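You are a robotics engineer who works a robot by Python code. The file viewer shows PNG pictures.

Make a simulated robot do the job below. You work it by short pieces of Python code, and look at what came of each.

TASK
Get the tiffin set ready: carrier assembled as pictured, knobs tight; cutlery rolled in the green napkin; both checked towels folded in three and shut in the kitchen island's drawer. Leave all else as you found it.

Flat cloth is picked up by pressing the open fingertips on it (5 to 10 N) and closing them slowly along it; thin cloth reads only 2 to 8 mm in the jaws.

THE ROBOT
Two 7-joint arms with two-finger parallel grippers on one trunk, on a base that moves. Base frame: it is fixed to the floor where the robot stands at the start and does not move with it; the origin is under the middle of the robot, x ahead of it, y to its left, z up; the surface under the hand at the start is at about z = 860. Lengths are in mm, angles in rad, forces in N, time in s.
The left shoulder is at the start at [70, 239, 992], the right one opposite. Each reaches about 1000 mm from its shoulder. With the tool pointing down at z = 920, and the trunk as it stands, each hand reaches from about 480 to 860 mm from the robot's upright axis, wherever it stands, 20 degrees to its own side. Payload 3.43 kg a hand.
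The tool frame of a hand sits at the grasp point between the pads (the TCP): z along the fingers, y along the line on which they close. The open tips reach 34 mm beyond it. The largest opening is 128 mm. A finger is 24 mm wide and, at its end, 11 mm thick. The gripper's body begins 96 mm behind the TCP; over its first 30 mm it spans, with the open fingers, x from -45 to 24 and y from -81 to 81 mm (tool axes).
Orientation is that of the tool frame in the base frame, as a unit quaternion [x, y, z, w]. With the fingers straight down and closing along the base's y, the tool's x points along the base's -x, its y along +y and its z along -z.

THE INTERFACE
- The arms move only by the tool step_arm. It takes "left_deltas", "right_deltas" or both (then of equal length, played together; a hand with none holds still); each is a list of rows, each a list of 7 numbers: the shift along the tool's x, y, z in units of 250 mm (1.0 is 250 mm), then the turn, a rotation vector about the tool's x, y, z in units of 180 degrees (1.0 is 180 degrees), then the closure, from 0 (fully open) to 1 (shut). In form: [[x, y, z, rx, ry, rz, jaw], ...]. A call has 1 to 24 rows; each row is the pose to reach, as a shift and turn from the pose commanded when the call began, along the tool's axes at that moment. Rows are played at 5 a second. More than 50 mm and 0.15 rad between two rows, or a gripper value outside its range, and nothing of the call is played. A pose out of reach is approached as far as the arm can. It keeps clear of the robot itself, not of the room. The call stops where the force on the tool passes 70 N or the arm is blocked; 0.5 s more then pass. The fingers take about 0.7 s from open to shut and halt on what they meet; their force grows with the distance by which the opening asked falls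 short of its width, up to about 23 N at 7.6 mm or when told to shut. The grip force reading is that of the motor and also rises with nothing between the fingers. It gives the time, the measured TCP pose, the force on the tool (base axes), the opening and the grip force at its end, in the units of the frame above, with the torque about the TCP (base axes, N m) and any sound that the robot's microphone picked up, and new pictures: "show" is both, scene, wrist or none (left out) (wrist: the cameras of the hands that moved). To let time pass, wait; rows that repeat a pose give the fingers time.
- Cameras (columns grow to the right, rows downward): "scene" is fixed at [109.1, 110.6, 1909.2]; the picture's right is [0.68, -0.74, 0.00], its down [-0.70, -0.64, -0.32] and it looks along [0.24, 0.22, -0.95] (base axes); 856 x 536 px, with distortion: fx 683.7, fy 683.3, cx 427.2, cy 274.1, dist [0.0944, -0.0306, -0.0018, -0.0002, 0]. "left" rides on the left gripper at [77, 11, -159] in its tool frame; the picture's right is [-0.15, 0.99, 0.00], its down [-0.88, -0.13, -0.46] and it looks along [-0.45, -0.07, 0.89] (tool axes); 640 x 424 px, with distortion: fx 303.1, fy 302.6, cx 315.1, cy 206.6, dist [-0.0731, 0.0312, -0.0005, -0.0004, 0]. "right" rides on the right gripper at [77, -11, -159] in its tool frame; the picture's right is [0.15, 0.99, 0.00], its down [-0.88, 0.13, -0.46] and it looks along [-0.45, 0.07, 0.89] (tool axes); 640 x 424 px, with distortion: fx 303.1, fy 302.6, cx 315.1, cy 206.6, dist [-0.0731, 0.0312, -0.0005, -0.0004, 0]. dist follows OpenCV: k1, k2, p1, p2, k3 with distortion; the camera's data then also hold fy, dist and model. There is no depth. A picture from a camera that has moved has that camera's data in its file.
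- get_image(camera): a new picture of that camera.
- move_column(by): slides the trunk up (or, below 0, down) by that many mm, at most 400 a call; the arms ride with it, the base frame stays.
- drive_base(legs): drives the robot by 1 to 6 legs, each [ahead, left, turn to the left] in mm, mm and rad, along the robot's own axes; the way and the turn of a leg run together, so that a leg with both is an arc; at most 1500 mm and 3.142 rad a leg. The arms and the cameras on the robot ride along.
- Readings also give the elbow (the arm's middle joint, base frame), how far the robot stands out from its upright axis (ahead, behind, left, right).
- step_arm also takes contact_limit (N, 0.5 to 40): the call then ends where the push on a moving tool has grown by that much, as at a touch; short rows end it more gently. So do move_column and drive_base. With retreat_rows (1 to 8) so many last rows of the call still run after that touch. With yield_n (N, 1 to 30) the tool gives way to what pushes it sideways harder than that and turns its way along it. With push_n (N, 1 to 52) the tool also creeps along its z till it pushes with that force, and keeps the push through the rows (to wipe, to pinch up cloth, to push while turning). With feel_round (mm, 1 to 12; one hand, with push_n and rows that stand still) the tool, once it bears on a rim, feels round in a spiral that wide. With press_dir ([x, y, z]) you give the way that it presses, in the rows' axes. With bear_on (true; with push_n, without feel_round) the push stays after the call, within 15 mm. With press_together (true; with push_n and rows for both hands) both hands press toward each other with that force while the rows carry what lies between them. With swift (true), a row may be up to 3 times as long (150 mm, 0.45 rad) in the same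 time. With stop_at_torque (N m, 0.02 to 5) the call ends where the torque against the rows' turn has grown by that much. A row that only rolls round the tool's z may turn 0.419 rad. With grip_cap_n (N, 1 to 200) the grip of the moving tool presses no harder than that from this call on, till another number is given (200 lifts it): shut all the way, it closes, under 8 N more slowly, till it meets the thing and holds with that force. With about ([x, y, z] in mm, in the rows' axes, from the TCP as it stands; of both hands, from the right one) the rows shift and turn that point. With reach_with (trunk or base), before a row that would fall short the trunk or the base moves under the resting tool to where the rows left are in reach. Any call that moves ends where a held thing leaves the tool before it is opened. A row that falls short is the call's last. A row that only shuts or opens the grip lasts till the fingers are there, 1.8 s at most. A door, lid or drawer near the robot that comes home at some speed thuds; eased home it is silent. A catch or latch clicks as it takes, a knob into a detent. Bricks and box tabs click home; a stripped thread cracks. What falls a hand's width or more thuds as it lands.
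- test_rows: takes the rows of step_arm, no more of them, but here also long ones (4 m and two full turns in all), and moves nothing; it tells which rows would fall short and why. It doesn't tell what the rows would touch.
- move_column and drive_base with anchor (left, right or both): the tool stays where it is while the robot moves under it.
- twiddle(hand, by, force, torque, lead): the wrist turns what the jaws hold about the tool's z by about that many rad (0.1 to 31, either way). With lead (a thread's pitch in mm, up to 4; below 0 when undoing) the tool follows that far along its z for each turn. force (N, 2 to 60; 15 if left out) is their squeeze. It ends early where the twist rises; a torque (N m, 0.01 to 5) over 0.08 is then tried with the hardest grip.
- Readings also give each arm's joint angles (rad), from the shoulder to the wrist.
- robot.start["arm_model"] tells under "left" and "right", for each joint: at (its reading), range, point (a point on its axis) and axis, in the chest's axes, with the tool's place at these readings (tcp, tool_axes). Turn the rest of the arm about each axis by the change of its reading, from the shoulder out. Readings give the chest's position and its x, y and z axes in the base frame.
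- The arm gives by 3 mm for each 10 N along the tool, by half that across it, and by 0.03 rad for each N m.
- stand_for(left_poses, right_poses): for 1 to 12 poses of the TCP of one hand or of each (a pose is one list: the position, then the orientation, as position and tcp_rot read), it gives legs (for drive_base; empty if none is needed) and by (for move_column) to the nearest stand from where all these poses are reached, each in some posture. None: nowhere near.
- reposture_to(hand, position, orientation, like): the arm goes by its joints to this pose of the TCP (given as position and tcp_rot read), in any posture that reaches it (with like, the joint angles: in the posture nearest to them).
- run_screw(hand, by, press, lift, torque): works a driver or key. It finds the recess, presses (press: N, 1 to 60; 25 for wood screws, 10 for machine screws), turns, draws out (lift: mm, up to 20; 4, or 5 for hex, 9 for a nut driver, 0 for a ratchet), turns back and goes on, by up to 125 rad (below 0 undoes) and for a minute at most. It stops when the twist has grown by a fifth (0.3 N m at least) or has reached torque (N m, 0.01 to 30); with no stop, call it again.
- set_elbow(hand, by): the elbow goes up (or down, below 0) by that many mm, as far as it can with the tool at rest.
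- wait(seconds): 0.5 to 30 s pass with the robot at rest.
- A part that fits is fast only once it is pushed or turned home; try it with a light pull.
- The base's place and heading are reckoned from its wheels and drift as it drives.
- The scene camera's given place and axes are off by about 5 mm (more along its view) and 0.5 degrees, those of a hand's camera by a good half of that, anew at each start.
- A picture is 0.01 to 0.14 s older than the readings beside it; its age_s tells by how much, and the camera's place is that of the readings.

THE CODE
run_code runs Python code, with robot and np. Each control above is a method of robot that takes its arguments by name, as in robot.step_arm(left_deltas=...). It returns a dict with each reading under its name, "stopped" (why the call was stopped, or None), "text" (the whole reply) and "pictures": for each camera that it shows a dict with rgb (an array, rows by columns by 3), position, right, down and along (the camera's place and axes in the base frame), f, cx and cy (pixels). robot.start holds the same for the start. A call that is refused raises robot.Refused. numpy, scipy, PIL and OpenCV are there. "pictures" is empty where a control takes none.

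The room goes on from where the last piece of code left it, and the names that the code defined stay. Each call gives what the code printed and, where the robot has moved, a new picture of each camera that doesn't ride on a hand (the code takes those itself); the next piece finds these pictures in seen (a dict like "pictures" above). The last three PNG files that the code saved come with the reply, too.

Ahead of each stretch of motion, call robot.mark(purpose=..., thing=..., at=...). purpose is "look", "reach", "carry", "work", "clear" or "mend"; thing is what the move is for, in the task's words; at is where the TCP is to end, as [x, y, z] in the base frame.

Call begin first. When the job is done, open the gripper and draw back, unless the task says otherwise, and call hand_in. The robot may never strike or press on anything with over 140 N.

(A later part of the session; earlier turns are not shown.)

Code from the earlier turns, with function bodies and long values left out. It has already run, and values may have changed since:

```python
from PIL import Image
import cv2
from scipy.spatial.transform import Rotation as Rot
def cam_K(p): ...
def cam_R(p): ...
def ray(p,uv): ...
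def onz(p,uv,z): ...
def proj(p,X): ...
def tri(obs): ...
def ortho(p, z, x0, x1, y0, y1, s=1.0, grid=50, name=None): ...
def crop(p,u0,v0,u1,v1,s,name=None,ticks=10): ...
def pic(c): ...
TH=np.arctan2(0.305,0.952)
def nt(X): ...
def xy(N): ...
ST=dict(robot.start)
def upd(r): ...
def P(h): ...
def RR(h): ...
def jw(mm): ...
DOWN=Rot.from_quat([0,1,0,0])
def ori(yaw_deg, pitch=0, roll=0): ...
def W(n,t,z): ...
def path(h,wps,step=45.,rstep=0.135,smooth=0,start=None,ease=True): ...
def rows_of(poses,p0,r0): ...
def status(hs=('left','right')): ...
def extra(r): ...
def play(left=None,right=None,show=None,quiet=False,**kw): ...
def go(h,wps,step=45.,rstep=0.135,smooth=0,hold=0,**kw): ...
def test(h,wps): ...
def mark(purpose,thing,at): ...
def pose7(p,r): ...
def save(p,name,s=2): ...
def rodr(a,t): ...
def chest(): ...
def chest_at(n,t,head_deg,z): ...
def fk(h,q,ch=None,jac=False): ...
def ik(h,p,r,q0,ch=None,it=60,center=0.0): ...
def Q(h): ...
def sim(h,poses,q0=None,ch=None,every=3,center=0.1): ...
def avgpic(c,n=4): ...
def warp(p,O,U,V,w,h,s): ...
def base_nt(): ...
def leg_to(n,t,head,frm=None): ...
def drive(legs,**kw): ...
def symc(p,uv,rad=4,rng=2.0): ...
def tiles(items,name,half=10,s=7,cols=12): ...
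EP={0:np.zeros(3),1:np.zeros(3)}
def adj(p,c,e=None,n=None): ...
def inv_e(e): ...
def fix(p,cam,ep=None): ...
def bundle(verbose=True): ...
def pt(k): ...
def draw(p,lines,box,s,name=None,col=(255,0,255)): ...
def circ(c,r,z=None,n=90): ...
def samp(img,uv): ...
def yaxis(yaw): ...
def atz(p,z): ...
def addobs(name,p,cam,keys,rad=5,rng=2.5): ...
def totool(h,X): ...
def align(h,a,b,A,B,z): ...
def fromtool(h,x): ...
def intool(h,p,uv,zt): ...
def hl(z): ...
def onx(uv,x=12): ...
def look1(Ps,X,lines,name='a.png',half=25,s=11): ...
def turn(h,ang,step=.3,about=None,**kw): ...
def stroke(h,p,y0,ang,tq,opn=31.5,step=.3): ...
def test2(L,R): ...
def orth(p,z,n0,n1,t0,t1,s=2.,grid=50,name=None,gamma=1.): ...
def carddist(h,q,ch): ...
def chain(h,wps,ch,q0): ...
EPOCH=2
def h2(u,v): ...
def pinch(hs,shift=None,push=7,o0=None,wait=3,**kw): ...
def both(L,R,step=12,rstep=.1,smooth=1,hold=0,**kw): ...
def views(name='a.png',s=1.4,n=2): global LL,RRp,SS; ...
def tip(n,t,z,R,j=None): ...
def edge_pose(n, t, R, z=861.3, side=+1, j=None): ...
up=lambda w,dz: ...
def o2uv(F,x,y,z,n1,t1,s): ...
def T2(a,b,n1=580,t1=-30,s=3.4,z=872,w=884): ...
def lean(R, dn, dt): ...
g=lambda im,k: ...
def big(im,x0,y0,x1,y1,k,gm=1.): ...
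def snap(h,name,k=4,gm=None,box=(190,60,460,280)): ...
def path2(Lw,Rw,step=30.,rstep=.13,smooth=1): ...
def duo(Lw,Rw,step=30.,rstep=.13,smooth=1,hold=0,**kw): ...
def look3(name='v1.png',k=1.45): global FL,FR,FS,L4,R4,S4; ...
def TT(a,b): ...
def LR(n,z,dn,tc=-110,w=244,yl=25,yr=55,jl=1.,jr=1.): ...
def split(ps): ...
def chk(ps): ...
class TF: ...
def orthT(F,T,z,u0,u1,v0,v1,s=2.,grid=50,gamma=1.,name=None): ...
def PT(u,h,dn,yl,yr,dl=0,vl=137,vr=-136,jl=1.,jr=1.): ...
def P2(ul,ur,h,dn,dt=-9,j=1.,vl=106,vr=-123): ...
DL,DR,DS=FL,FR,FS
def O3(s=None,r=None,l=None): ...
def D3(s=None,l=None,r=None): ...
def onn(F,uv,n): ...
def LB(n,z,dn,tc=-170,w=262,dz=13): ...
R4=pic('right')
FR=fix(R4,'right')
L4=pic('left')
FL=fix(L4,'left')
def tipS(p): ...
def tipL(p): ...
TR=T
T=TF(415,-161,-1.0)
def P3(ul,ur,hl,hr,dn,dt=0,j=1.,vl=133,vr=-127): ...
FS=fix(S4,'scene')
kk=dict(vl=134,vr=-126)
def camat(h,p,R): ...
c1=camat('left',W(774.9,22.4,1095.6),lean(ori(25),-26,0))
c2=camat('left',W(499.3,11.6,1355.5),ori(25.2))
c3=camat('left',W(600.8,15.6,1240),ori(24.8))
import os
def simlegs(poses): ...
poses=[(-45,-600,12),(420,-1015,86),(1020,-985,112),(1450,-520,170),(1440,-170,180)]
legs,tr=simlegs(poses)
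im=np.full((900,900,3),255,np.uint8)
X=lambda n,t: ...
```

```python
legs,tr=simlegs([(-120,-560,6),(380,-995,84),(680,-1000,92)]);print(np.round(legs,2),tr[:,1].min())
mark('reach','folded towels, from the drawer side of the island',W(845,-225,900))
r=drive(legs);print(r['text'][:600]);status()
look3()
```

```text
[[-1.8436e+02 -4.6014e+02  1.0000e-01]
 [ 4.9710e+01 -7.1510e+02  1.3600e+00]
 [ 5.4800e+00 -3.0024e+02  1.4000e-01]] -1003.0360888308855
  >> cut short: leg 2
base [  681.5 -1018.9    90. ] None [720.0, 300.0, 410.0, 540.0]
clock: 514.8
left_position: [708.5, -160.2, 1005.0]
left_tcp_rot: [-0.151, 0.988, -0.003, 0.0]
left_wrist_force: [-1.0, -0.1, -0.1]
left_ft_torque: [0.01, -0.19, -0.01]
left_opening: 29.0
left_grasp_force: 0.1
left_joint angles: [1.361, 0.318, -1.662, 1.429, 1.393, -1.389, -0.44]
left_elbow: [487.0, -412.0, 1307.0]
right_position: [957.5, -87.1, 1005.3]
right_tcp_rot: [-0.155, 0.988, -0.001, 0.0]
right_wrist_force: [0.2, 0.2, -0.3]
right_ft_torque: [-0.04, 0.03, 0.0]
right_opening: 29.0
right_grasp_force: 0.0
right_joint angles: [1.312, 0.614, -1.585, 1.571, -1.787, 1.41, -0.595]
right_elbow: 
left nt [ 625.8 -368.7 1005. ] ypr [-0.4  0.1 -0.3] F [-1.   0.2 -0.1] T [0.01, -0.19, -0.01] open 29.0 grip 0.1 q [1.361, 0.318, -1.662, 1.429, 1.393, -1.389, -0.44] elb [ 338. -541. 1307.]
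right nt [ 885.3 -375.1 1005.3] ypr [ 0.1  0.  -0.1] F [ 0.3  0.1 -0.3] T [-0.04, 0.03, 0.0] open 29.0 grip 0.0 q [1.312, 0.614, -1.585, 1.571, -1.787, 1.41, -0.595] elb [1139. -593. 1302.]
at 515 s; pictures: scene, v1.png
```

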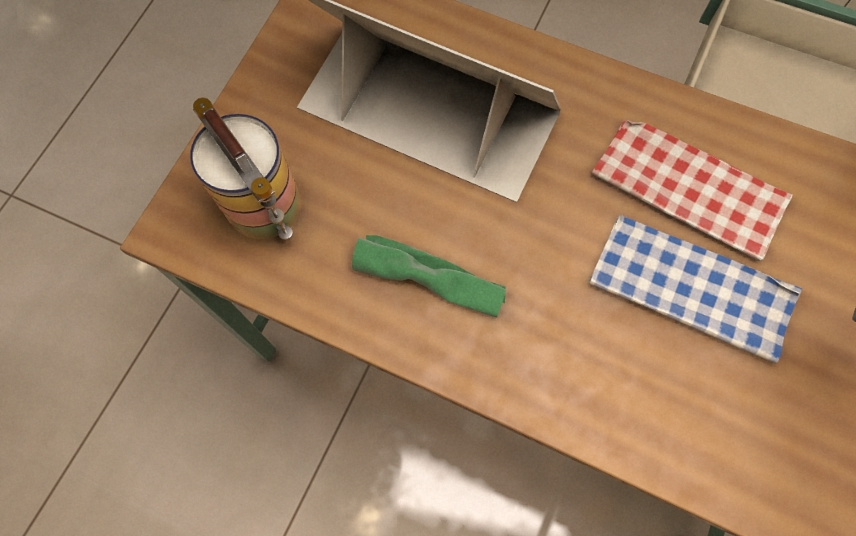

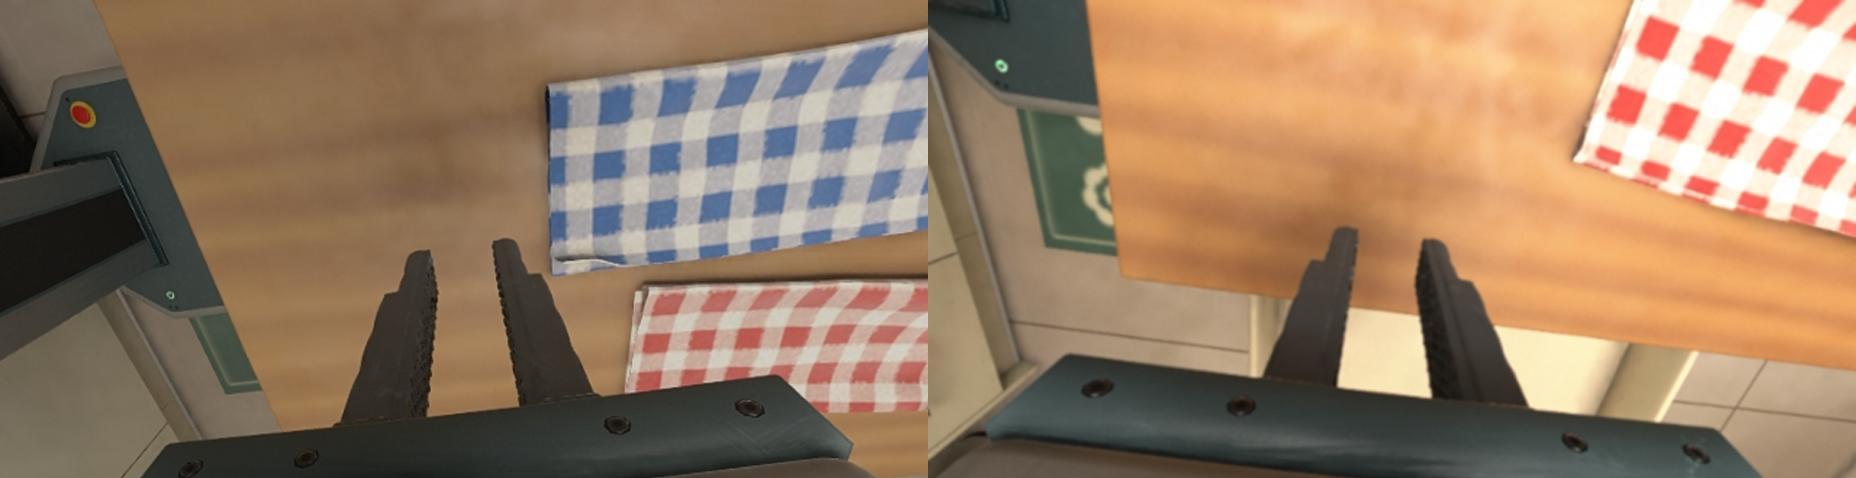

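```python
print(r['text'][600:])
print(EP,EPOCH)
a=orth(FS,866,520,1000,-600,-150,s=1.3);b=orth(FL,866,520,1000,-600,-150,s=1.3,gamma=.85);c=orth(FR,866,520,1000,-600,-150,s=1.3,gamma=1.25)
Image.fromarray(np.hstack([a,b,c])).save('m1.png')
print('table corner',nt(onz(FR,((1122-928)/1.45,274/1.45),860)))
for uv in ((1016,323),(1030,366),(930,75)): print('floor',nt(onz(FR,((uv[0]-928)/1.45,uv[1]/1.45),0)).round())
for uv in ((1045,248),(1018,108)): print('mat',nt(onz(FR,((uv[0]-928)/1.45,uv[1]/1.45),0)).round())
```

```text
[1266.0, -217.0, 1302.0]
trunk travel left (down, up): [-877.0, 63.0]
robot x, y, heading: [959.9, -762.4, 1.88]
stands out: [720.0, 300.0, 410.0, 540.0]
chest position: [958.2, -755.9, 1400.0]
chest axes: [[-0.3041, 0.9526, -0.0051], [-0.9527, -0.3041, 0.0017], [0.0001, 0.0053, 1.0]]
cut short: leg 2
{0: array([0., 0., 0.]), 1: array([-0.75584387,  0.34672234, -3.27249207]), 2: array([ 0.59614972, -0.93034232, -3.91999356])} 2
table corner [ 972.26905398 -569.81681627  860.        ]
floor [ 1650. -1447.     0.]
floor [ 1817. -1440.     0.]
floor [  950. -1487.     0.]
mat [ 1374. -1300.     0.]
mat [  995. -1294.     0.]
at 515 s; pictures: m1.png
```

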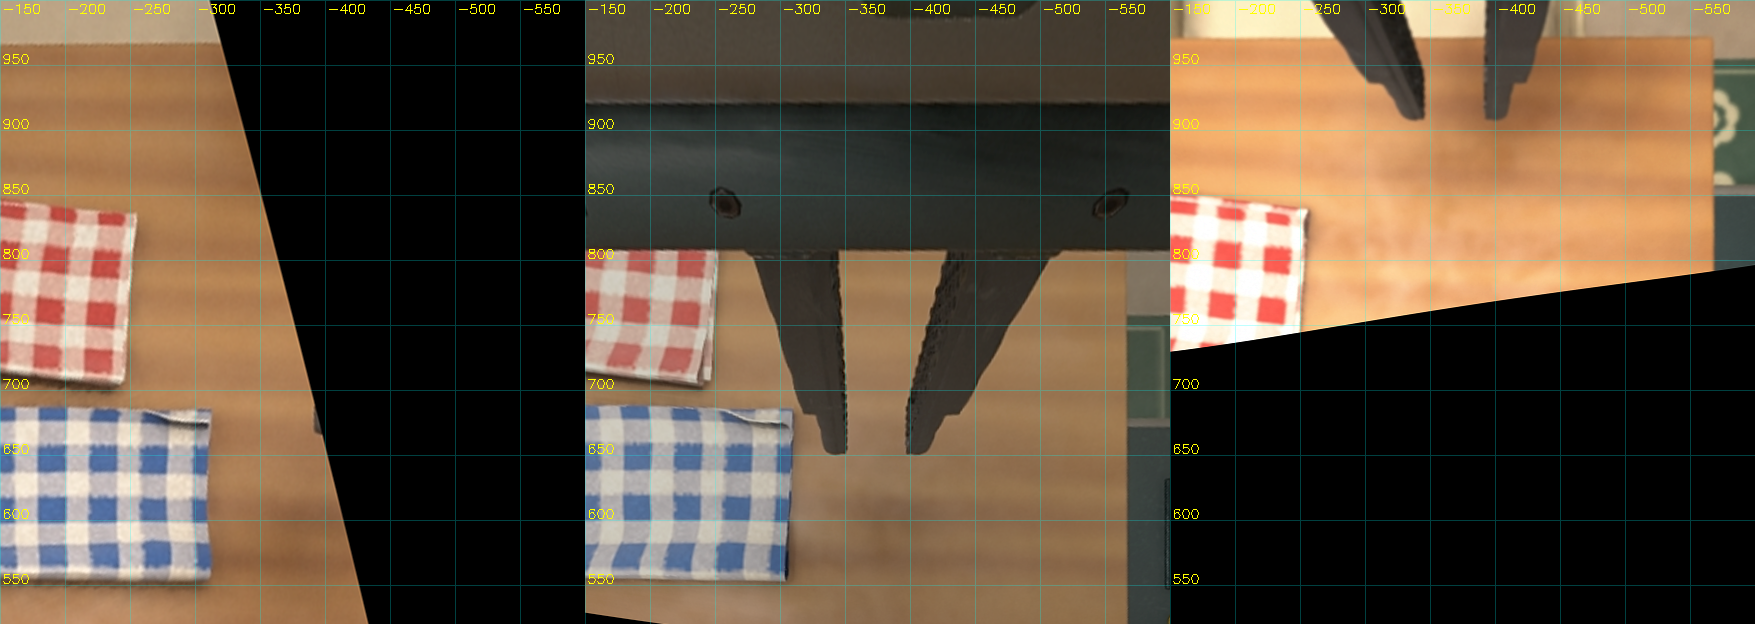

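```python
legs,tr=simlegs([(1030,-935,110),(1460,-520,170),(1455,-175,180)]);print(np.round(legs,2),tr[:,1].min())
r=drive(legs);status()
look3()
a=orth(FS,866,520,1000,-400,100,s=1.25);b=orth(FL,866,520,1000,-400,100,s=1.25,gamma=.85);c=orth(FR,866,520,1000,-400,100,s=1.25,gamma=1.25)
Image.fromarray(np.hstack([a,b,c])).save('m1.png')
```

```text
[[ 2.2390e+01 -3.5958e+02  3.5000e-01]
 [-6.5600e+01 -6.2236e+02  1.0500e+00]
 [ 3.5090e+01 -3.4369e+02  1.7000e-01]] -1018.3246253373187
  >> cut short: leg 2
base [1455.6 -174.1 -180.8] None [720.0, 300.0, 420.0, 530.0]
left nt [ 805.2 -226.2 1003.6] ypr [89.1  0.  -0.3] F [ 0.3  0.  -0.4] T [-0.05, 0.06, -0.01] open 29.0 grip 0.2 q [1.365, 0.319, -1.66, 1.431, 1.395, -1.393, -0.438] elb [ 975. -513. 1308.]
right nt [ 814.1   33.  1005. ] ypr [89.5 -0.2 -0.1] F [-0.8  0.1 -0.7] T [0.01, -0.13, 0.0] open 29.0 grip 0.1 q [1.318, 0.613, -1.583, 1.574, -1.784, 1.414, -0.593] elb [1033.  288. 1303.]
at 522 s; pictures: scene, v1.png, m1.png
```

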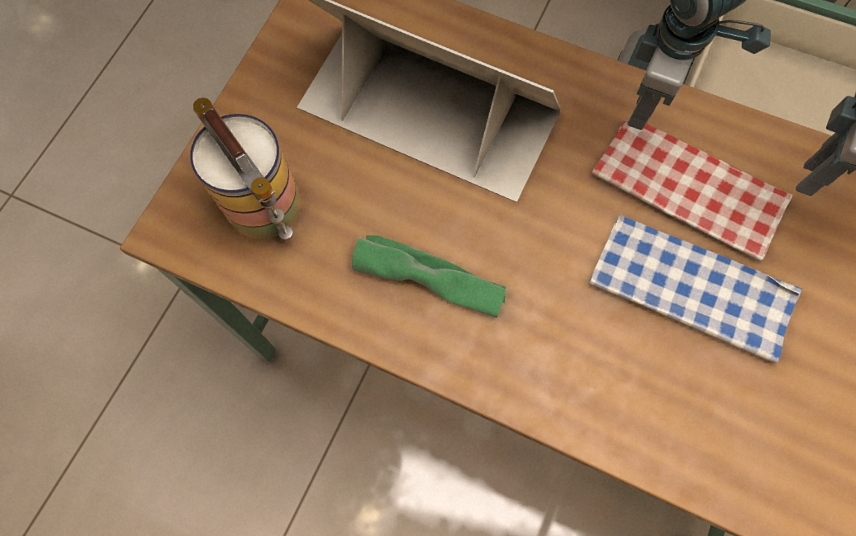

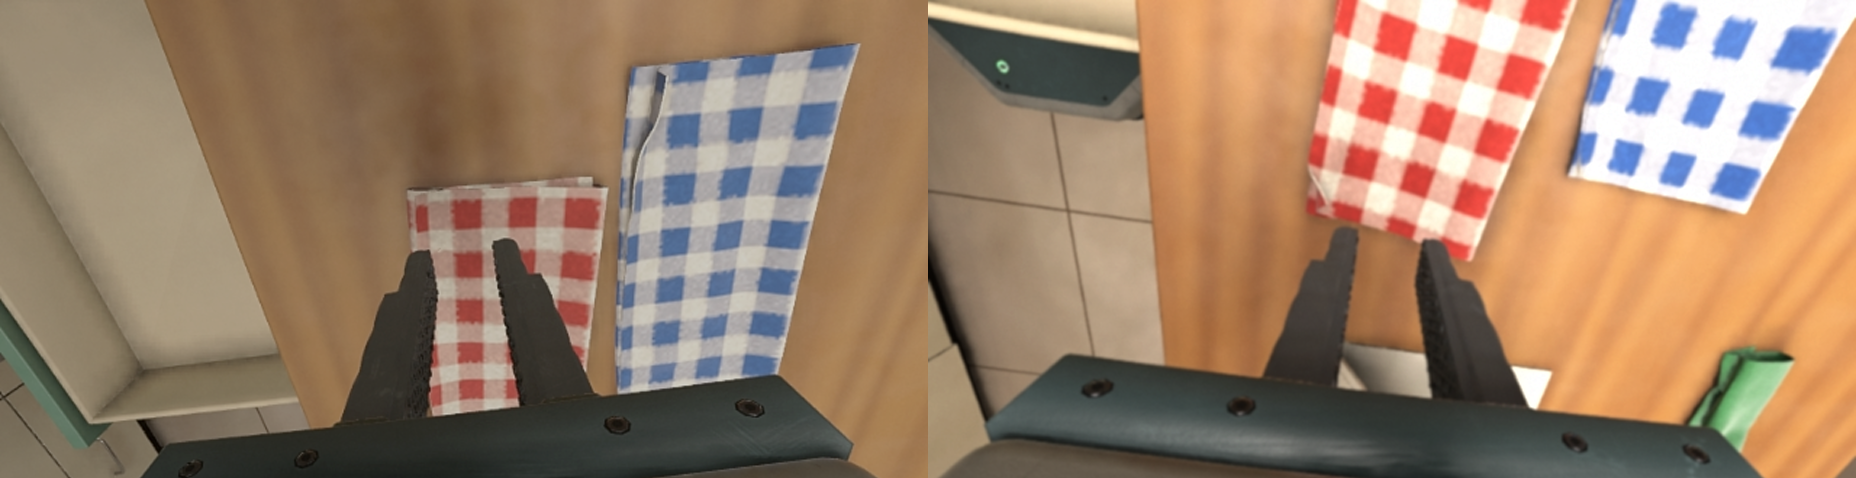

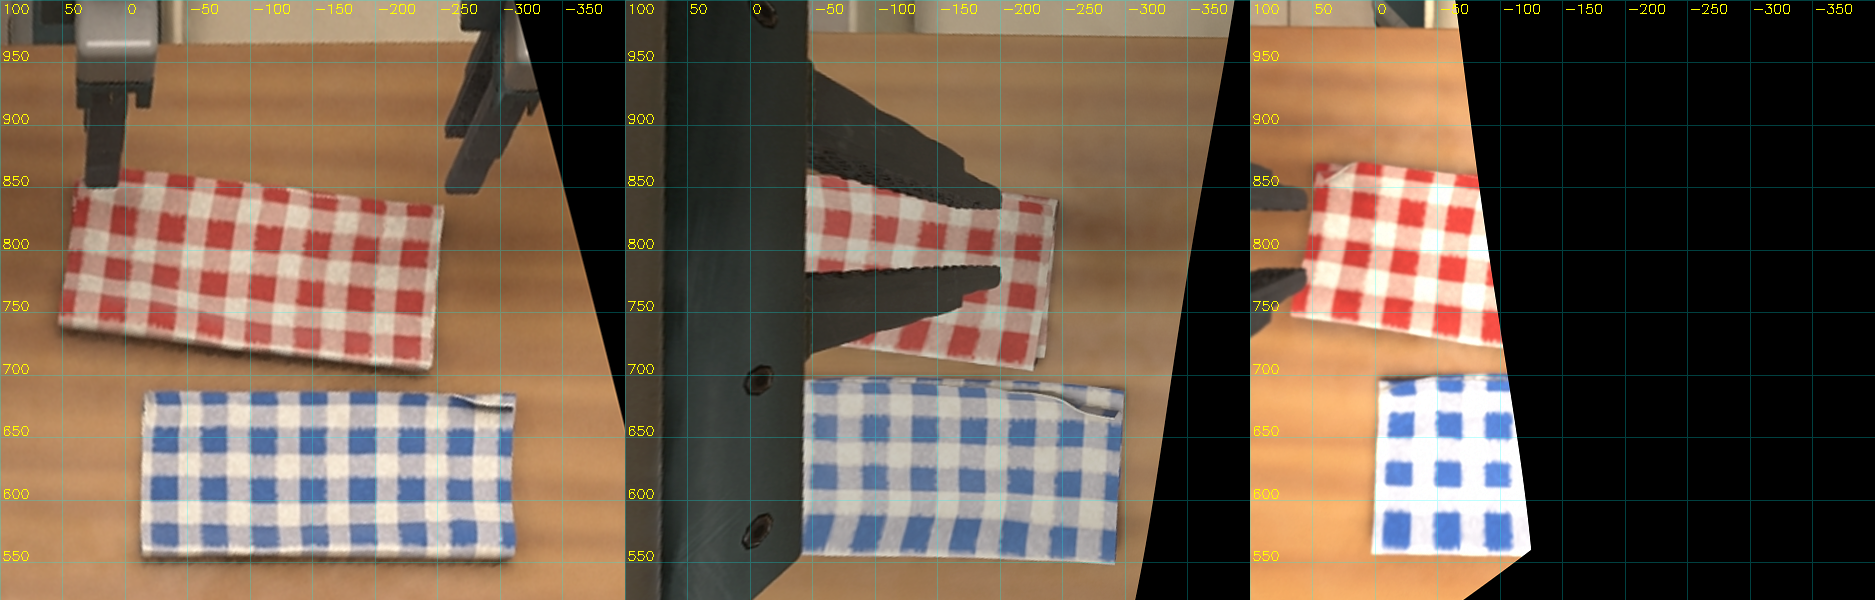

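```python
from scipy import ndimage as ndi
from scipy.optimize import least_squares
S4=avgpic('scene',6);L4=avgpic('left',5);R4=avgpic('right',5);FS=fix(S4,'scene');FL=fix(L4,'left');FR=fix(R4,'right')
def blobs(F,gm):
    s=2.;im=orth(F,868,540,880,-330,80,s=s,grid=0,gamma=gm).astype(float)+1
    red=(im[...,0]/im[...,1]>1.85)&(im[...,1]/im[...,2]<1.25);blue=(im[...,2]/im[...,0]>1.45)
    out=[]
    for m in (red,blue):
        lab,n=ndi.label(ndi.binary_opening(m,iterations=2))
        for i in range(1,n+1):
            ys,xs=np.nonzero(lab==i)
            if 1150<len(ys)<2100: out.append((880-(ys.mean()+.5)/s,80-(xs.mean()+.5)/s))
    return np.array(out)
bs=blobs(FS,1);bl=blobs(FL,1);br=blobs(FR,1.25);print(len(bs),len(bl),len(br))
pairs=[]
for F,b in ((FL,bl),(FR,br)):
    for p in b:
        d=np.linalg.norm(bs-(p-[6,12]),axis=1);i=d.argmin()
        if d[i]<12: pairs.append((F,p,bs[i]))
print(len(pairs))
def edgepts(F,ts,n0=955,n1=990):
    out=[]
    for t_ in ts:
        ns=np.arange(n0,n1,.25);acc=0
        for d in (-3,0,3):
            uv=proj(F,xy(np.c_[ns,np.full(len(ns),t_+d),np.full(len(ns),860.)]))
            im=F['rgb'].astype(np.float32);acc=acc+ndi.map_coordinates(im[...,2]/(im[...,0]+1),[uv[:,1],uv[:,0]],order=1)
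        out.append((ns[np.argmax(ndi.gaussian_filter1d(acc,4,order=1))],t_))
    return np.array(out)
eS=edgepts(FS,[150,100,60,-70,-120,-180,-230]);eL=edgepts(FL,[-60,-120,-200,-280,-350]);eR=edgepts(FR,[100,60,20,-20,-50]);print(eS.T,eL.T,eR.T)
ke=np.polyfit(eS[:,1],eS[:,0],1)
oS=nt(FS['position'])
def res(x):
    c,s=np.cos(x[2]/1000),np.sin(x[2]/1000);M=lambda p:np.array([c*(p[0]-800)-s*(p[1]+150)+800+x[0],s*(p[0]-800)+c*(p[1]+150)-150+x[1]])
    r=[]
    for k,(F,p,q) in enumerate(pairs):
        z=x[3+k];o=nt(F['position'])
        a=M(o[:2]+(p-o[:2])*(o[2]-z)/(o[2]-868));b=oS[:2]+(q-oS[:2])*(oS[2]-z)/(oS[2]-868)
        r+=list(a-b)+[(z-868)/6]
    for e in np.vstack([eL,eR]):
        a=M(e);r.append(2*(a[0]-np.polyval(ke,a[1])))
    return np.array(r)
sol=least_squares(res,np.r_[-6,-12,0,np.full(len(pairs),868.)],loss='soft_l1');print(sol.x.round(1),np.abs(sol.fun).mean())
```

```text
31 26 16
31
[[ 968.    969.    971.25  969.5   970.    970.5   971.  ]
 [ 150.    100.     60.    -70.   -120.   -180.   -230.  ]] [[ 978.   977.5  976.   975.   974. ]
 [ -60.  -120.  -200.  -280.  -350. ]] [[982.5  982.   981.5  981.5  980.75]
 [100.    60.    20.   -20.   -50.  ]]
[ -7.2  -8.6  24.9 864.5 865.2 865.8 866.  866.5 866.5 873.2 864.1 864.1
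 864.4 864.6 864.  865.3 863.8 864.2 864.9 864.6 873.5 864.6 863.5 862.9
 864.8 862.9 875.3 874.6 863.6 864.5 862.4 864.8 863.7 862.3] 0.46238960821223374
at 522 s; pictures: none, as the robot has not moved
```

```python
TH0=TH;_nt0,_xy0,_fix0=nt,xy,fix
def _rot(X,a):
    X=np.array(X,float);c,s=np.cos(a),np.sin(a);return np.stack([c*X[...,0]-s*X[...,1],s*X[...,0]+c*X[...,1],X[...,2]],-1)
a_=sol.x[2]/1000
TH=TH0-a_
OFF=np.array([800+sol.x[0],-150+sol.x[1],0])-_rot([800,-150,0],a_)
def nt(X): return _rot(X,-TH)+OFF
def xy(N): return _rot(np.array(N,float)-OFF,TH)
def ntv(V): return _rot(V,-TH)
def fix(p,cam,ep=None):
    q=_fix0(p,cam,ep)
    if cam=='scene':
        q=dict(q);q['position']=xy(_rot(q['position'],-TH0))
        for k_ in ('right','down','along'): q[k_]=_rot(q[k_],TH-TH0)
    return q
def status(hs=('left','right')):
    for h in hs:
        e=(Rot.from_euler('z',-TH)*RR(h)*DOWN.inv()).as_euler('ZYX',degrees=True)
        print(h,'nt',nt(P(h)).round(1),'ypr',e.round(1),'F',ntv(ST[h+'_wrist_force']).round(1),'T',ST[h+'_ft_torque'],'open',ST[h+'_opening'],'grip',ST[h+'_grasp_force'],'q',ST[h+'_joint angles'],'elb',nt(ST[h+'_elbow']).round())
status();print(base_nt())
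FS=fix(S4,'scene');FL=fix(L4,'left');FR=fix(R4,'right')
a=orthT(FS,TR,868,110,300,-180,180,2.5);b=orthT(FL,TR,868,110,300,-180,180,2.5,gamma=.85);c=orthT(FR,TR,868,110,300,-180,180,2.5,gamma=1.25)
Image.fromarray(np.vstack([np.hstack([a,b]),np.hstack([c,c*0])])).save('m1.png')
Image.fromarray(big(L4,0,0,240,330,4,.85)).save('m2.png')
```

```text
left nt [ 799.8 -234.7 1003.6] ypr [90.5  0.  -0.3] F [ 0.3  0.  -0.4] T [-0.05, 0.06, -0.01] open 29.0 grip 0.2 q [1.365, 0.319, -1.66, 1.431, 1.395, -1.393, -0.438] elb [ 977. -517. 1308.]
right nt [ 802.3   24.7 1005. ] ypr [90.9 -0.2 -0.1] F [-0.8  0.1 -0.7] T [0.01, -0.13, 0.0] open 29.0 grip 0.1 q [1.318, 0.613, -1.583, 1.574, -1.784, 1.414, -0.593] elb [1015.  286. 1303.]
(np.float64(1448.7491036798683), np.float64(-166.3405679831323), np.float64(-179.34170728552192))
at 522 s; pictures: m1.png, m2.png
```

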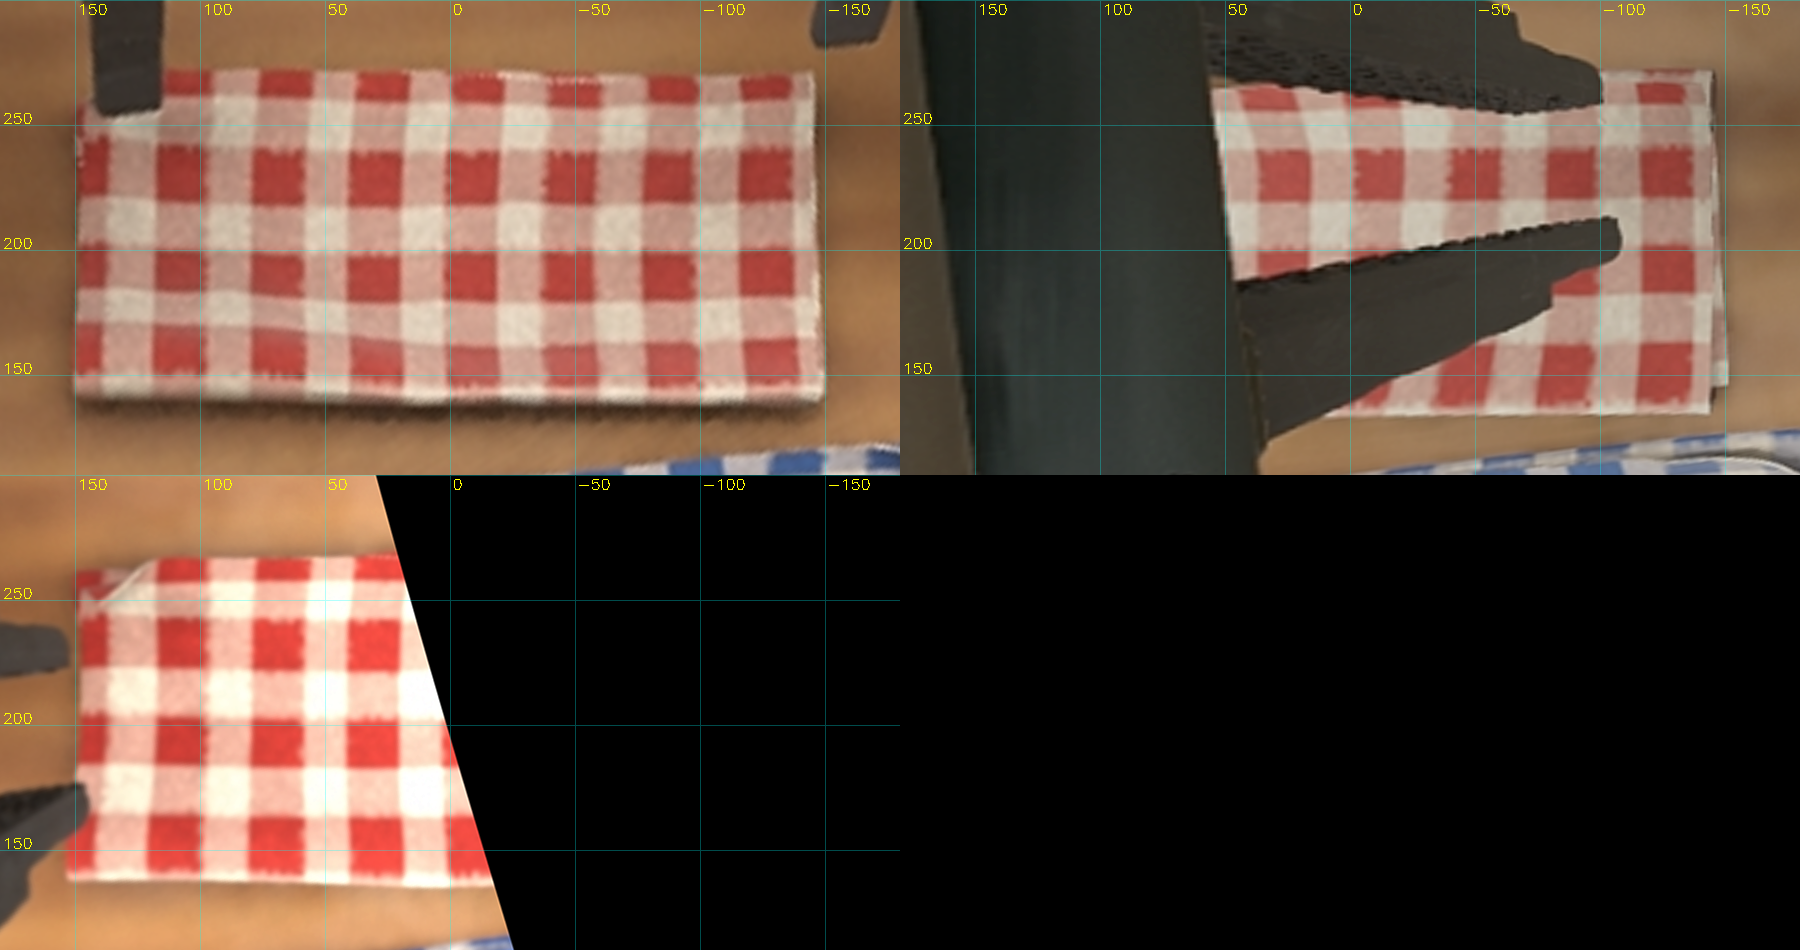

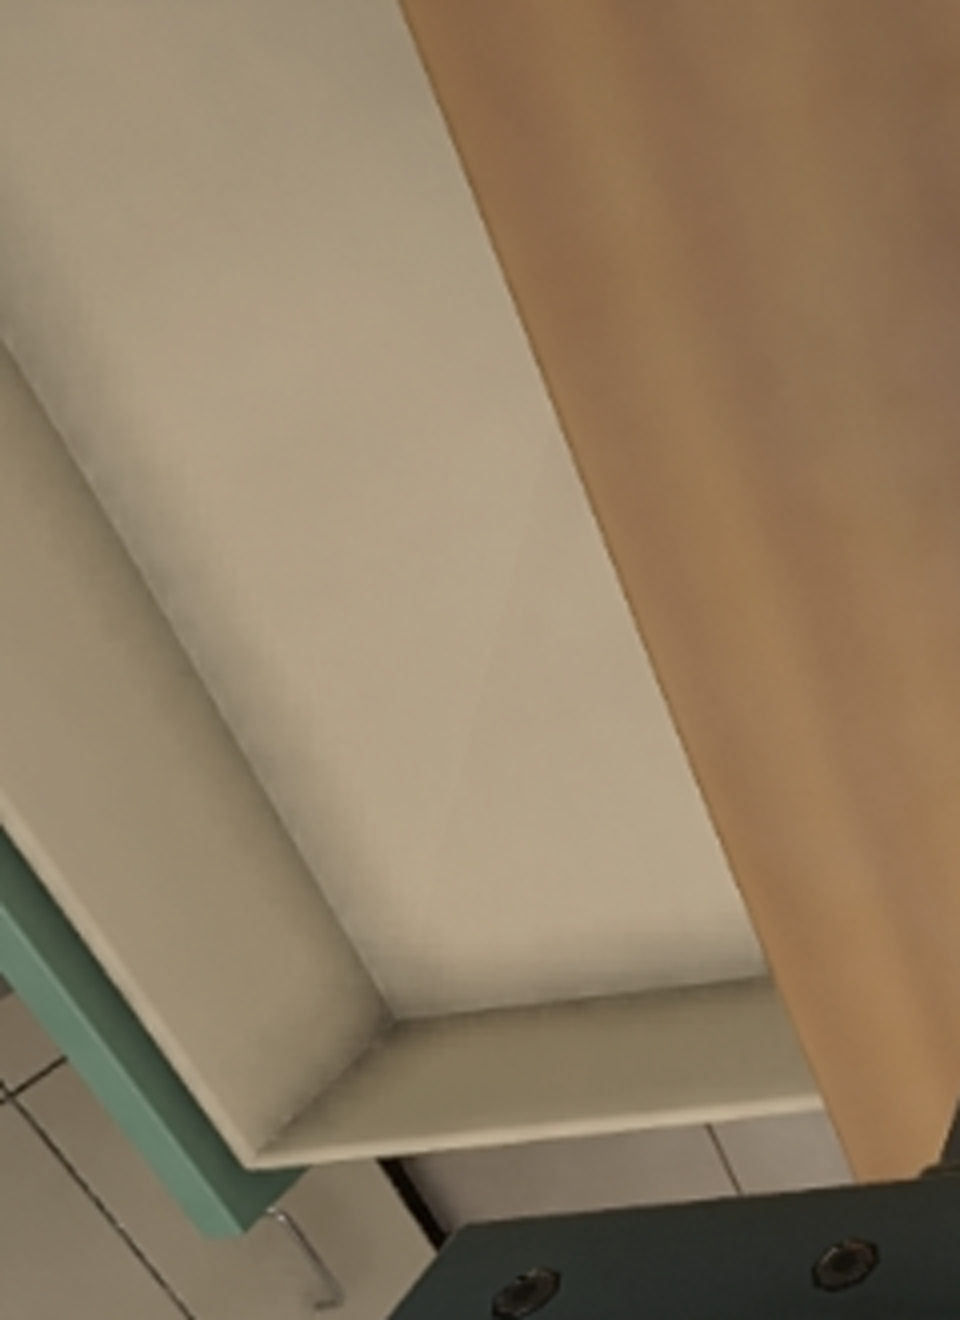

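```python
def old2new(q):
    q=dict(q);q['position']=xy(_rot(q['position'],-TH0))
    for k_ in ('right','down','along'): q[k_]=_rot(q[k_],TH-TH0)
    return q
DLn,DRn=old2new(DL),old2new(DR)
def D4(a=None,l=None,r=None):
    obs=[]
    if a: obs.append((FL,((a[0]+.5)/4-.5,(a[1]+.5)/4-.5)))
    if l: obs.append((DLn,(380+(l[0]+.5)/3-.5,40+(l[1]+.5)/3-.5)))
    if r: obs.append((DRn,(380+(r[0]+.5)/3-.5,(r[1]+.5)/3-.5)))
    X=tri(obs);return nt(X[0]).round(1),X[1]
print('wall top inner',D4(a=(255,1153),l=(630,194)))
print('panel inner',D4(a=(243,1235),l=(683,118)),'outer',D4(a=(207,1232),l=(718,115)))
X=D4(a=(255,1153),l=(630,194))[0]
print('floor corner by n',onn(FL,(395/4,1022/4),X[0]),onn(DRn,(380+477/3,47/3),X[0]),onn(DRn,(380+320/3,790/3),X[0]))
for z in (725,735,745): print(z,nt(onz(FL,(395/4,1022/4),z)).round(1),nt(onz(FL,(0,333/4),z)).round(1),nt(onz(FS,(660+700/6,262/6),z)).round(1))
print(ST['stands out'],nt(chest()[0]))
```

```text
wall top inner (array([1235.5,  -47.4,  814.6]), [1.7, 1.7])
panel inner (array([1243.4,  -19.4,  829.4]), [0.74, 0.74]) outer (array([1258.1,  -22.6,  830.1]), [1.74, 1.74])
floor corner by n [1235.5  -45.6  723.6] [1235.5  -52.9  727.1] [1235.5 -466.3  734.2]
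725 [1234.1  -46.5  725. ] [1236.2 -346.7  725. ] [1235.8 -177.   725. ]
735 [1224.   -52.6  735. ] [1226.1 -346.1  735. ] [1226.5 -174.9  735. ]
745 [1214.   -58.7  745. ] [1216.  -345.4  745. ] [1217.3 -172.8  745. ]
[720.0, 300.0, 420.0, 530.0] [1442.57773655 -168.90849082 1396.        ]
at 522 s; pictures: none, as the robot has not moved
```

```python
RG=TR.R(90,5)
def PD(n,z,dn,tc=-260,w=215,j=1.,dnr=0):
    R=lean(ori(90),dn,0);return tip(n,tc-w/2,z,R,j),tip(n+dnr,tc+w/2,z,R,j)
grasp=(TR.tip(264,-110,867,RG,jw(34)),TR.tip(260,105,867,RG,jw(34)))
ps=[grasp,(TR.tip(235,-110,940,RG),TR.tip(231,105,940,RG)),PD(860,1000,5,tc=-170),PD(1000,1000,5,tc=-260),PD(1000,890,15),PD(980,842,22),PD(975,805,22),PD(1030,765,5),PD(1070,735,-12),PD(1100,745,-12)]
Lw,Rw=split(ps)
chain('left',[w[:2] for w in Lw],chest(),Q('left'));chain('right',[w[:2] for w in Rw],chest(),Q('right'))
test2([w[:2] for w in Lw],[w[:2] for w in Rw])
```

```text
left [ 834. -219.  901.] [ 1.16  0.31 -1.66  1.47  1.12 -1.29 -0.46] err 0.0 marg 0.71 card 371.0
left [ 805. -216.  974.] [ 1.26  0.31 -1.6   1.47  1.21 -1.38 -0.5 ] err 0.0 marg 0.63 card 370.0
left [ 863. -278. 1034.] [ 1.36  0.5  -1.63  1.81  1.27 -1.44 -0.25] err 0.0 marg 0.57 card 453.0
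left [1003. -368. 1034.] [ 1.34  0.8  -1.71  2.3   1.16 -1.45 -0.05] err 0.0 marg 0.21 card 587.0
left [1009. -368.  923.] [ 1.01  0.8  -1.71  2.25  0.65 -1.41 -0.01] err 0.0 marg 0.26 card 569.0
left [ 993. -368.  874.] [ 0.83  0.78 -1.64  2.15  0.4  -1.36 -0.05] err 0.0 marg 0.36 card 557.0
left [ 988. -367.  837.] [ 0.75  0.76 -1.6   2.05  0.36 -1.3  -0.09] err 0.0 marg 0.46 card 549.0
left [1033. -368.  799.] [ 0.7   0.73 -1.52  1.95  0.67 -1.31 -0.26] err 0.0 marg 0.56 card 553.0
left [1063. -367.  768.] [ 0.7   0.67 -1.51  1.76  0.99 -1.34 -0.43] err 0.0 marg 0.67 card 551.0
left [1093. -367.  778.] [ 0.68  0.7  -1.53  1.86  0.95 -1.36 -0.36] err 0.0 marg 0.65 card 563.0
right [854.  -5. 901.] [ 1.18  0.58 -1.7   1.66 -2.04  1.25 -0.26] err 0.0 marg 0.76 card 176.0
right [825.  -2. 974.] [ 1.3   0.59 -1.68  1.68 -1.91  1.32 -0.3 ] err 0.0 marg 0.69 card 180.0
right [ 863.  -62. 1034.] [ 1.42  0.53 -1.71  1.83 -1.84  1.38 -0.21] err 0.0 marg 0.63 card 265.0
right [1003. -152. 1034.] [ 1.45  0.33 -1.82  2.13 -1.91  1.42  0.3 ] err 0.0 marg 0.38 card 352.0
right [1009. -152.  923.] [ 1.24  0.29 -1.97  2.08 -2.35  1.43  0.42] err 0.0 marg 0.43 card 320.0
right [ 993. -153.  874.] [ 1.14  0.28 -2.02  1.99 -2.57  1.43  0.43] err 0.0 marg 0.29 card 315.0
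right [ 988. -152.  837.] [ 1.08  0.27 -2.02  1.9  -2.62  1.37  0.4 ] err 0.0 marg 0.24 card 313.0
right [1033. -153.  799.] [ 0.98  0.3  -1.91  1.8  -2.36  1.28  0.18] err 0.0 marg 0.5 card 313.0
right [1063. -152.  768.] [ 0.91  0.29 -1.81  1.61 -2.05  1.24 -0.09] err 0.0 marg 0.69 card 303.0
right [1093. -152.  778.] [ 0.89  0.3  -1.82  1.71 -2.1   1.28 -0.01] err 0.0 marg 0.71 card 312.0
every row is in reach
at 522 s; pictures: scene
```

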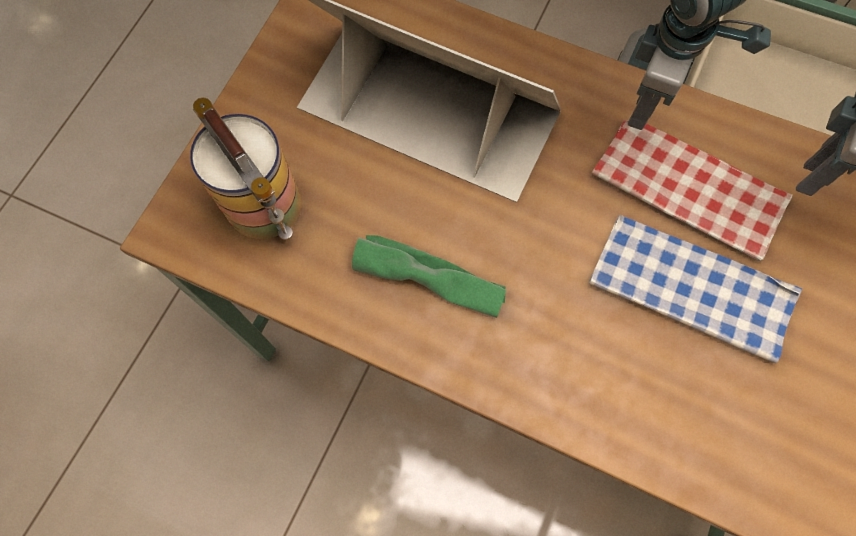

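```python
mark('reach','folded red checked towel',grasp[0][0])
duo([TR.tip(263,-110,895,RG,jw(35)),TR.tip(263,-110,866.5,RG,jw(35))],[TR.tip(258,105,895,RG,jw(35)),TR.tip(258,105,866.5,RG,jw(35))],step=[24,13],smooth=1)
a=snap('right',None,3,box=(190,60,460,280));b=snap('left',None,3,box=(190,60,460,280))
du=TR.W(1,0,0)-TR.W(0,0,0)
out={}
for h in ('left','right'):
    p,r0=P(h),RR(h);out[h]=[(p,r0,jw(35))]*3+[(p-du*(35-o)*.45,r0,jw(o)) for o in (31,27,23,19,15)]
play(**out,push_n=6)
c=snap('right',None,3,box=(190,60,460,280));d=snap('left',None,3,box=(190,60,460,280))
Image.fromarray(np.vstack([np.hstack([b,a]),np.hstack([d,c])])).save('m1.png')
```

```text
>> left joints allow a turn about the tool's z of: [2.618, -4.363] | right joints allow a turn about the tool's z of: [4.014, -2.793]
left nt [ 832.9 -216.8  900. ] ypr [83.7  0.1  4.9] F [ 0.1 -0.9  0.3] T [0.14, 0.05, -0.01] open 34.9 grip 0.1 q [1.23, 0.302, -1.759, 1.473, 1.175, -1.223, -0.415] elb [ 991. -510. 1250.]
right nt [852.4  -2.7 900.2] ypr [83.4  0.3  5. ] F [ 0.1  0.8 -0.5] T [-0.13, -0.02, 0.03] open 35.0 grip 0.2 q [1.143, 0.593, -1.644, 1.674, -2.058, 1.276, -0.271] elb [1034.  279. 1238.]
  >> left joints allow a turn about the tool's z of: [2.618, -4.363] | right joints allow a turn about the tool's z of: [4.014, -2.793]
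left nt [ 823.9 -215.6  896.3] ypr [83.8 -0.   5.1] F [ 2.3 -0.4  6.1] T [0.08, 0.08, -0.05] open 14.4 grip 1.6 q [1.223, 0.286, -1.754, 1.426, 1.18, -1.213, -0.445] elb [ 991. -504. 1247.]
right nt [843.   -2.4 895.9] ypr [83.7  0.3  4.8] F [1.6 0.2 4. ] T [-0.14, 0.03, 0.02] open 15.7 grip 2.1 q [1.141, 0.578, -1.641, 1.625, -2.044, 1.264, -0.305] elb [1031.  274. 1236.]
at 527 s; pictures: scene, m1.png
```

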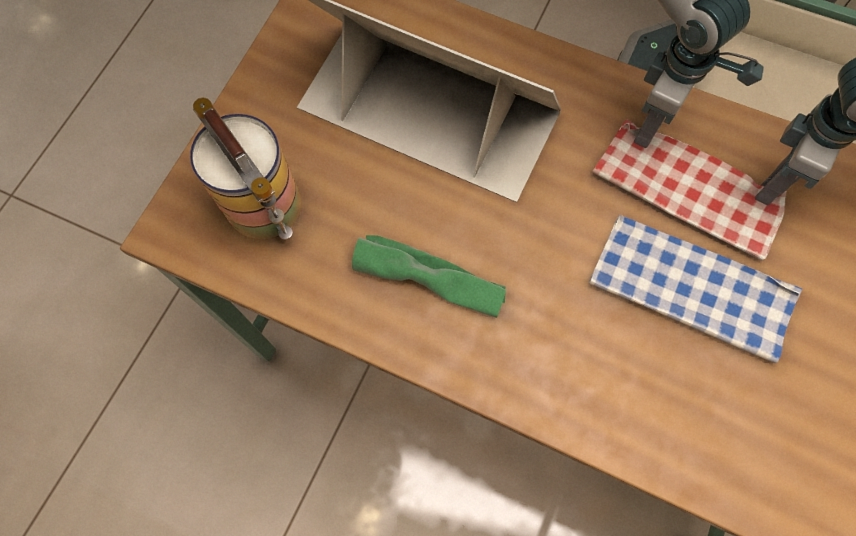

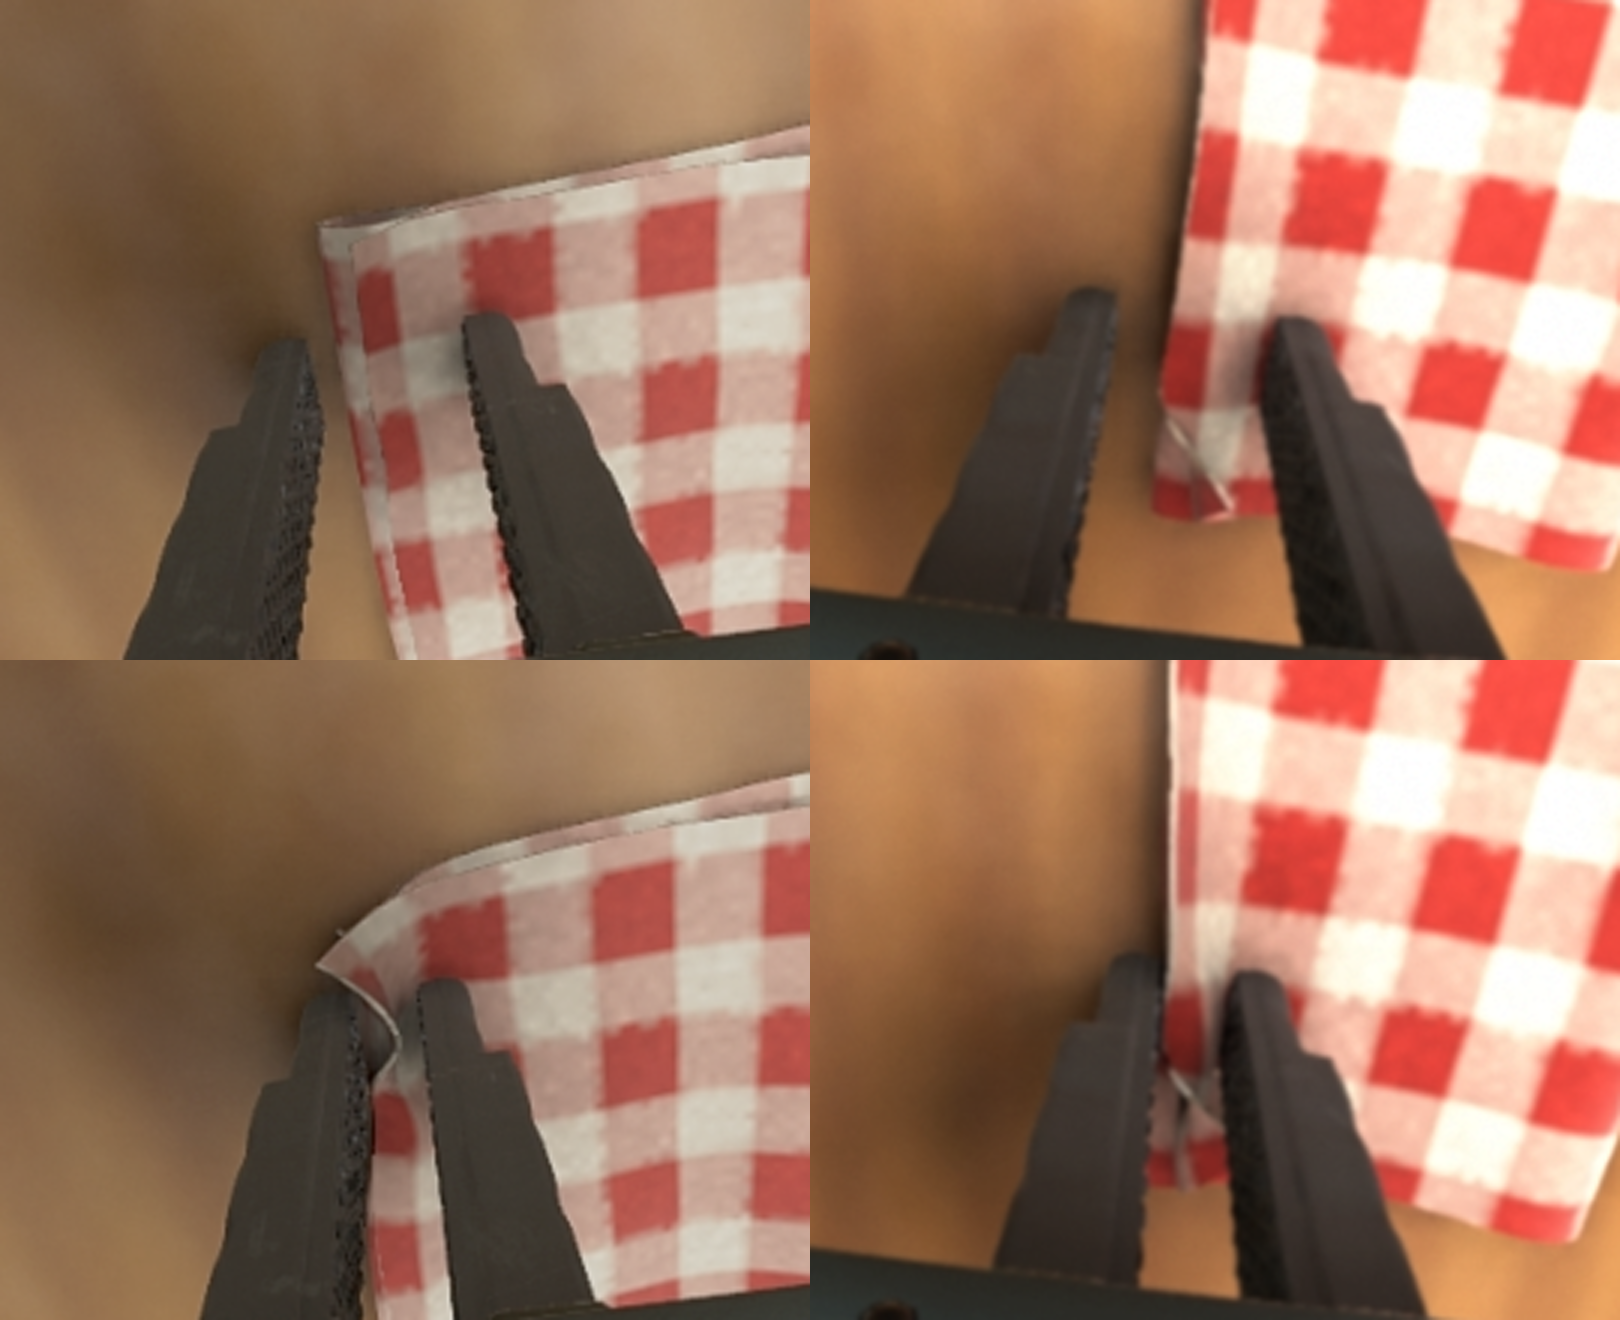

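```python
out={}
for h in ('left','right'):
    p,r0=P(h),RR(h);out[h]=[(p-du*2,r0,jw(12)),(p-du*4,r0,1.),(p-du*5,r0,1.),(p-du*5,r0,1.)]
play(**out,push_n=5)
c=snap('right',None,3,box=(190,60,460,280));d=snap('left',None,3,box=(190,60,460,280))
mark('carry','folded red checked towel',PD(1070,735,-12)[0][0])
duo([TR.tip(240,-111,905,RG,1.)],[TR.tip(236,106,905,RG,1.)],step=12,smooth=1,hold=1)
a=snap('right',None,3,box=(190,60,460,280));b=snap('left',None,3,box=(190,60,460,280))
Image.fromarray(np.vstack([np.hstack([d,c]),np.hstack([b,a])])).save('m1.png')
S4=avgpic('scene',3);Image.fromarray(big(S4,570,60,856,290,5)).save('m2.png')
```

```text
>> left joints allow a turn about the tool's z of: [2.618, -4.363] | right joints allow a turn about the tool's z of: [4.014, -2.793]
left nt [ 819.2 -215.1  896.9] ypr [83.8 -0.2  5.1] F [2.  0.2 5.4] T [0.03, 0.04, -0.02] open 4.6 grip 4.9 q [1.225, 0.281, -1.749, 1.408, 1.187, -1.211, -0.459] elb [ 991. -501. 1247.]
right nt [837.9  -1.9 896.2] ypr [83.7  0.2  5.1] F [ 1.9 -0.5  4.8] T [-0.14, 0.05, 0.02] open 3.0 grip 10.5 q [1.143, 0.574, -1.639, 1.611, -2.044, 1.26, -0.318] elb [1030.  272. 1237.]
  >> left joints allow a turn about the tool's z of: [2.443, -4.363] | right joints allow a turn about the tool's z of: [4.014, -2.793]
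left nt [ 809.2 -217.5  937.1] ypr [83.4 -0.1  5. ] F [ 0.7  0.4 -0.5] T [0.04, 0.15, -0.03] open 1.9 grip 23.1 q [1.278, 0.3, -1.717, 1.45, 1.229, -1.267, -0.475] elb [ 984. -509. 1270.]
right nt [ 8.301e+02 -6.000e-01  9.365e+02] ypr [83.7  0.2  5.1] F [-0.2  0.1 -1.1] T [-0.14, -0.02, 0.02] open 3.0 grip 9.9 q [1.199, 0.592, -1.614, 1.658, -1.997, 1.319, -0.316] elb [1025.  278. 1258.]
at 529 s; pictures: scene, m1.png, m2.png
```

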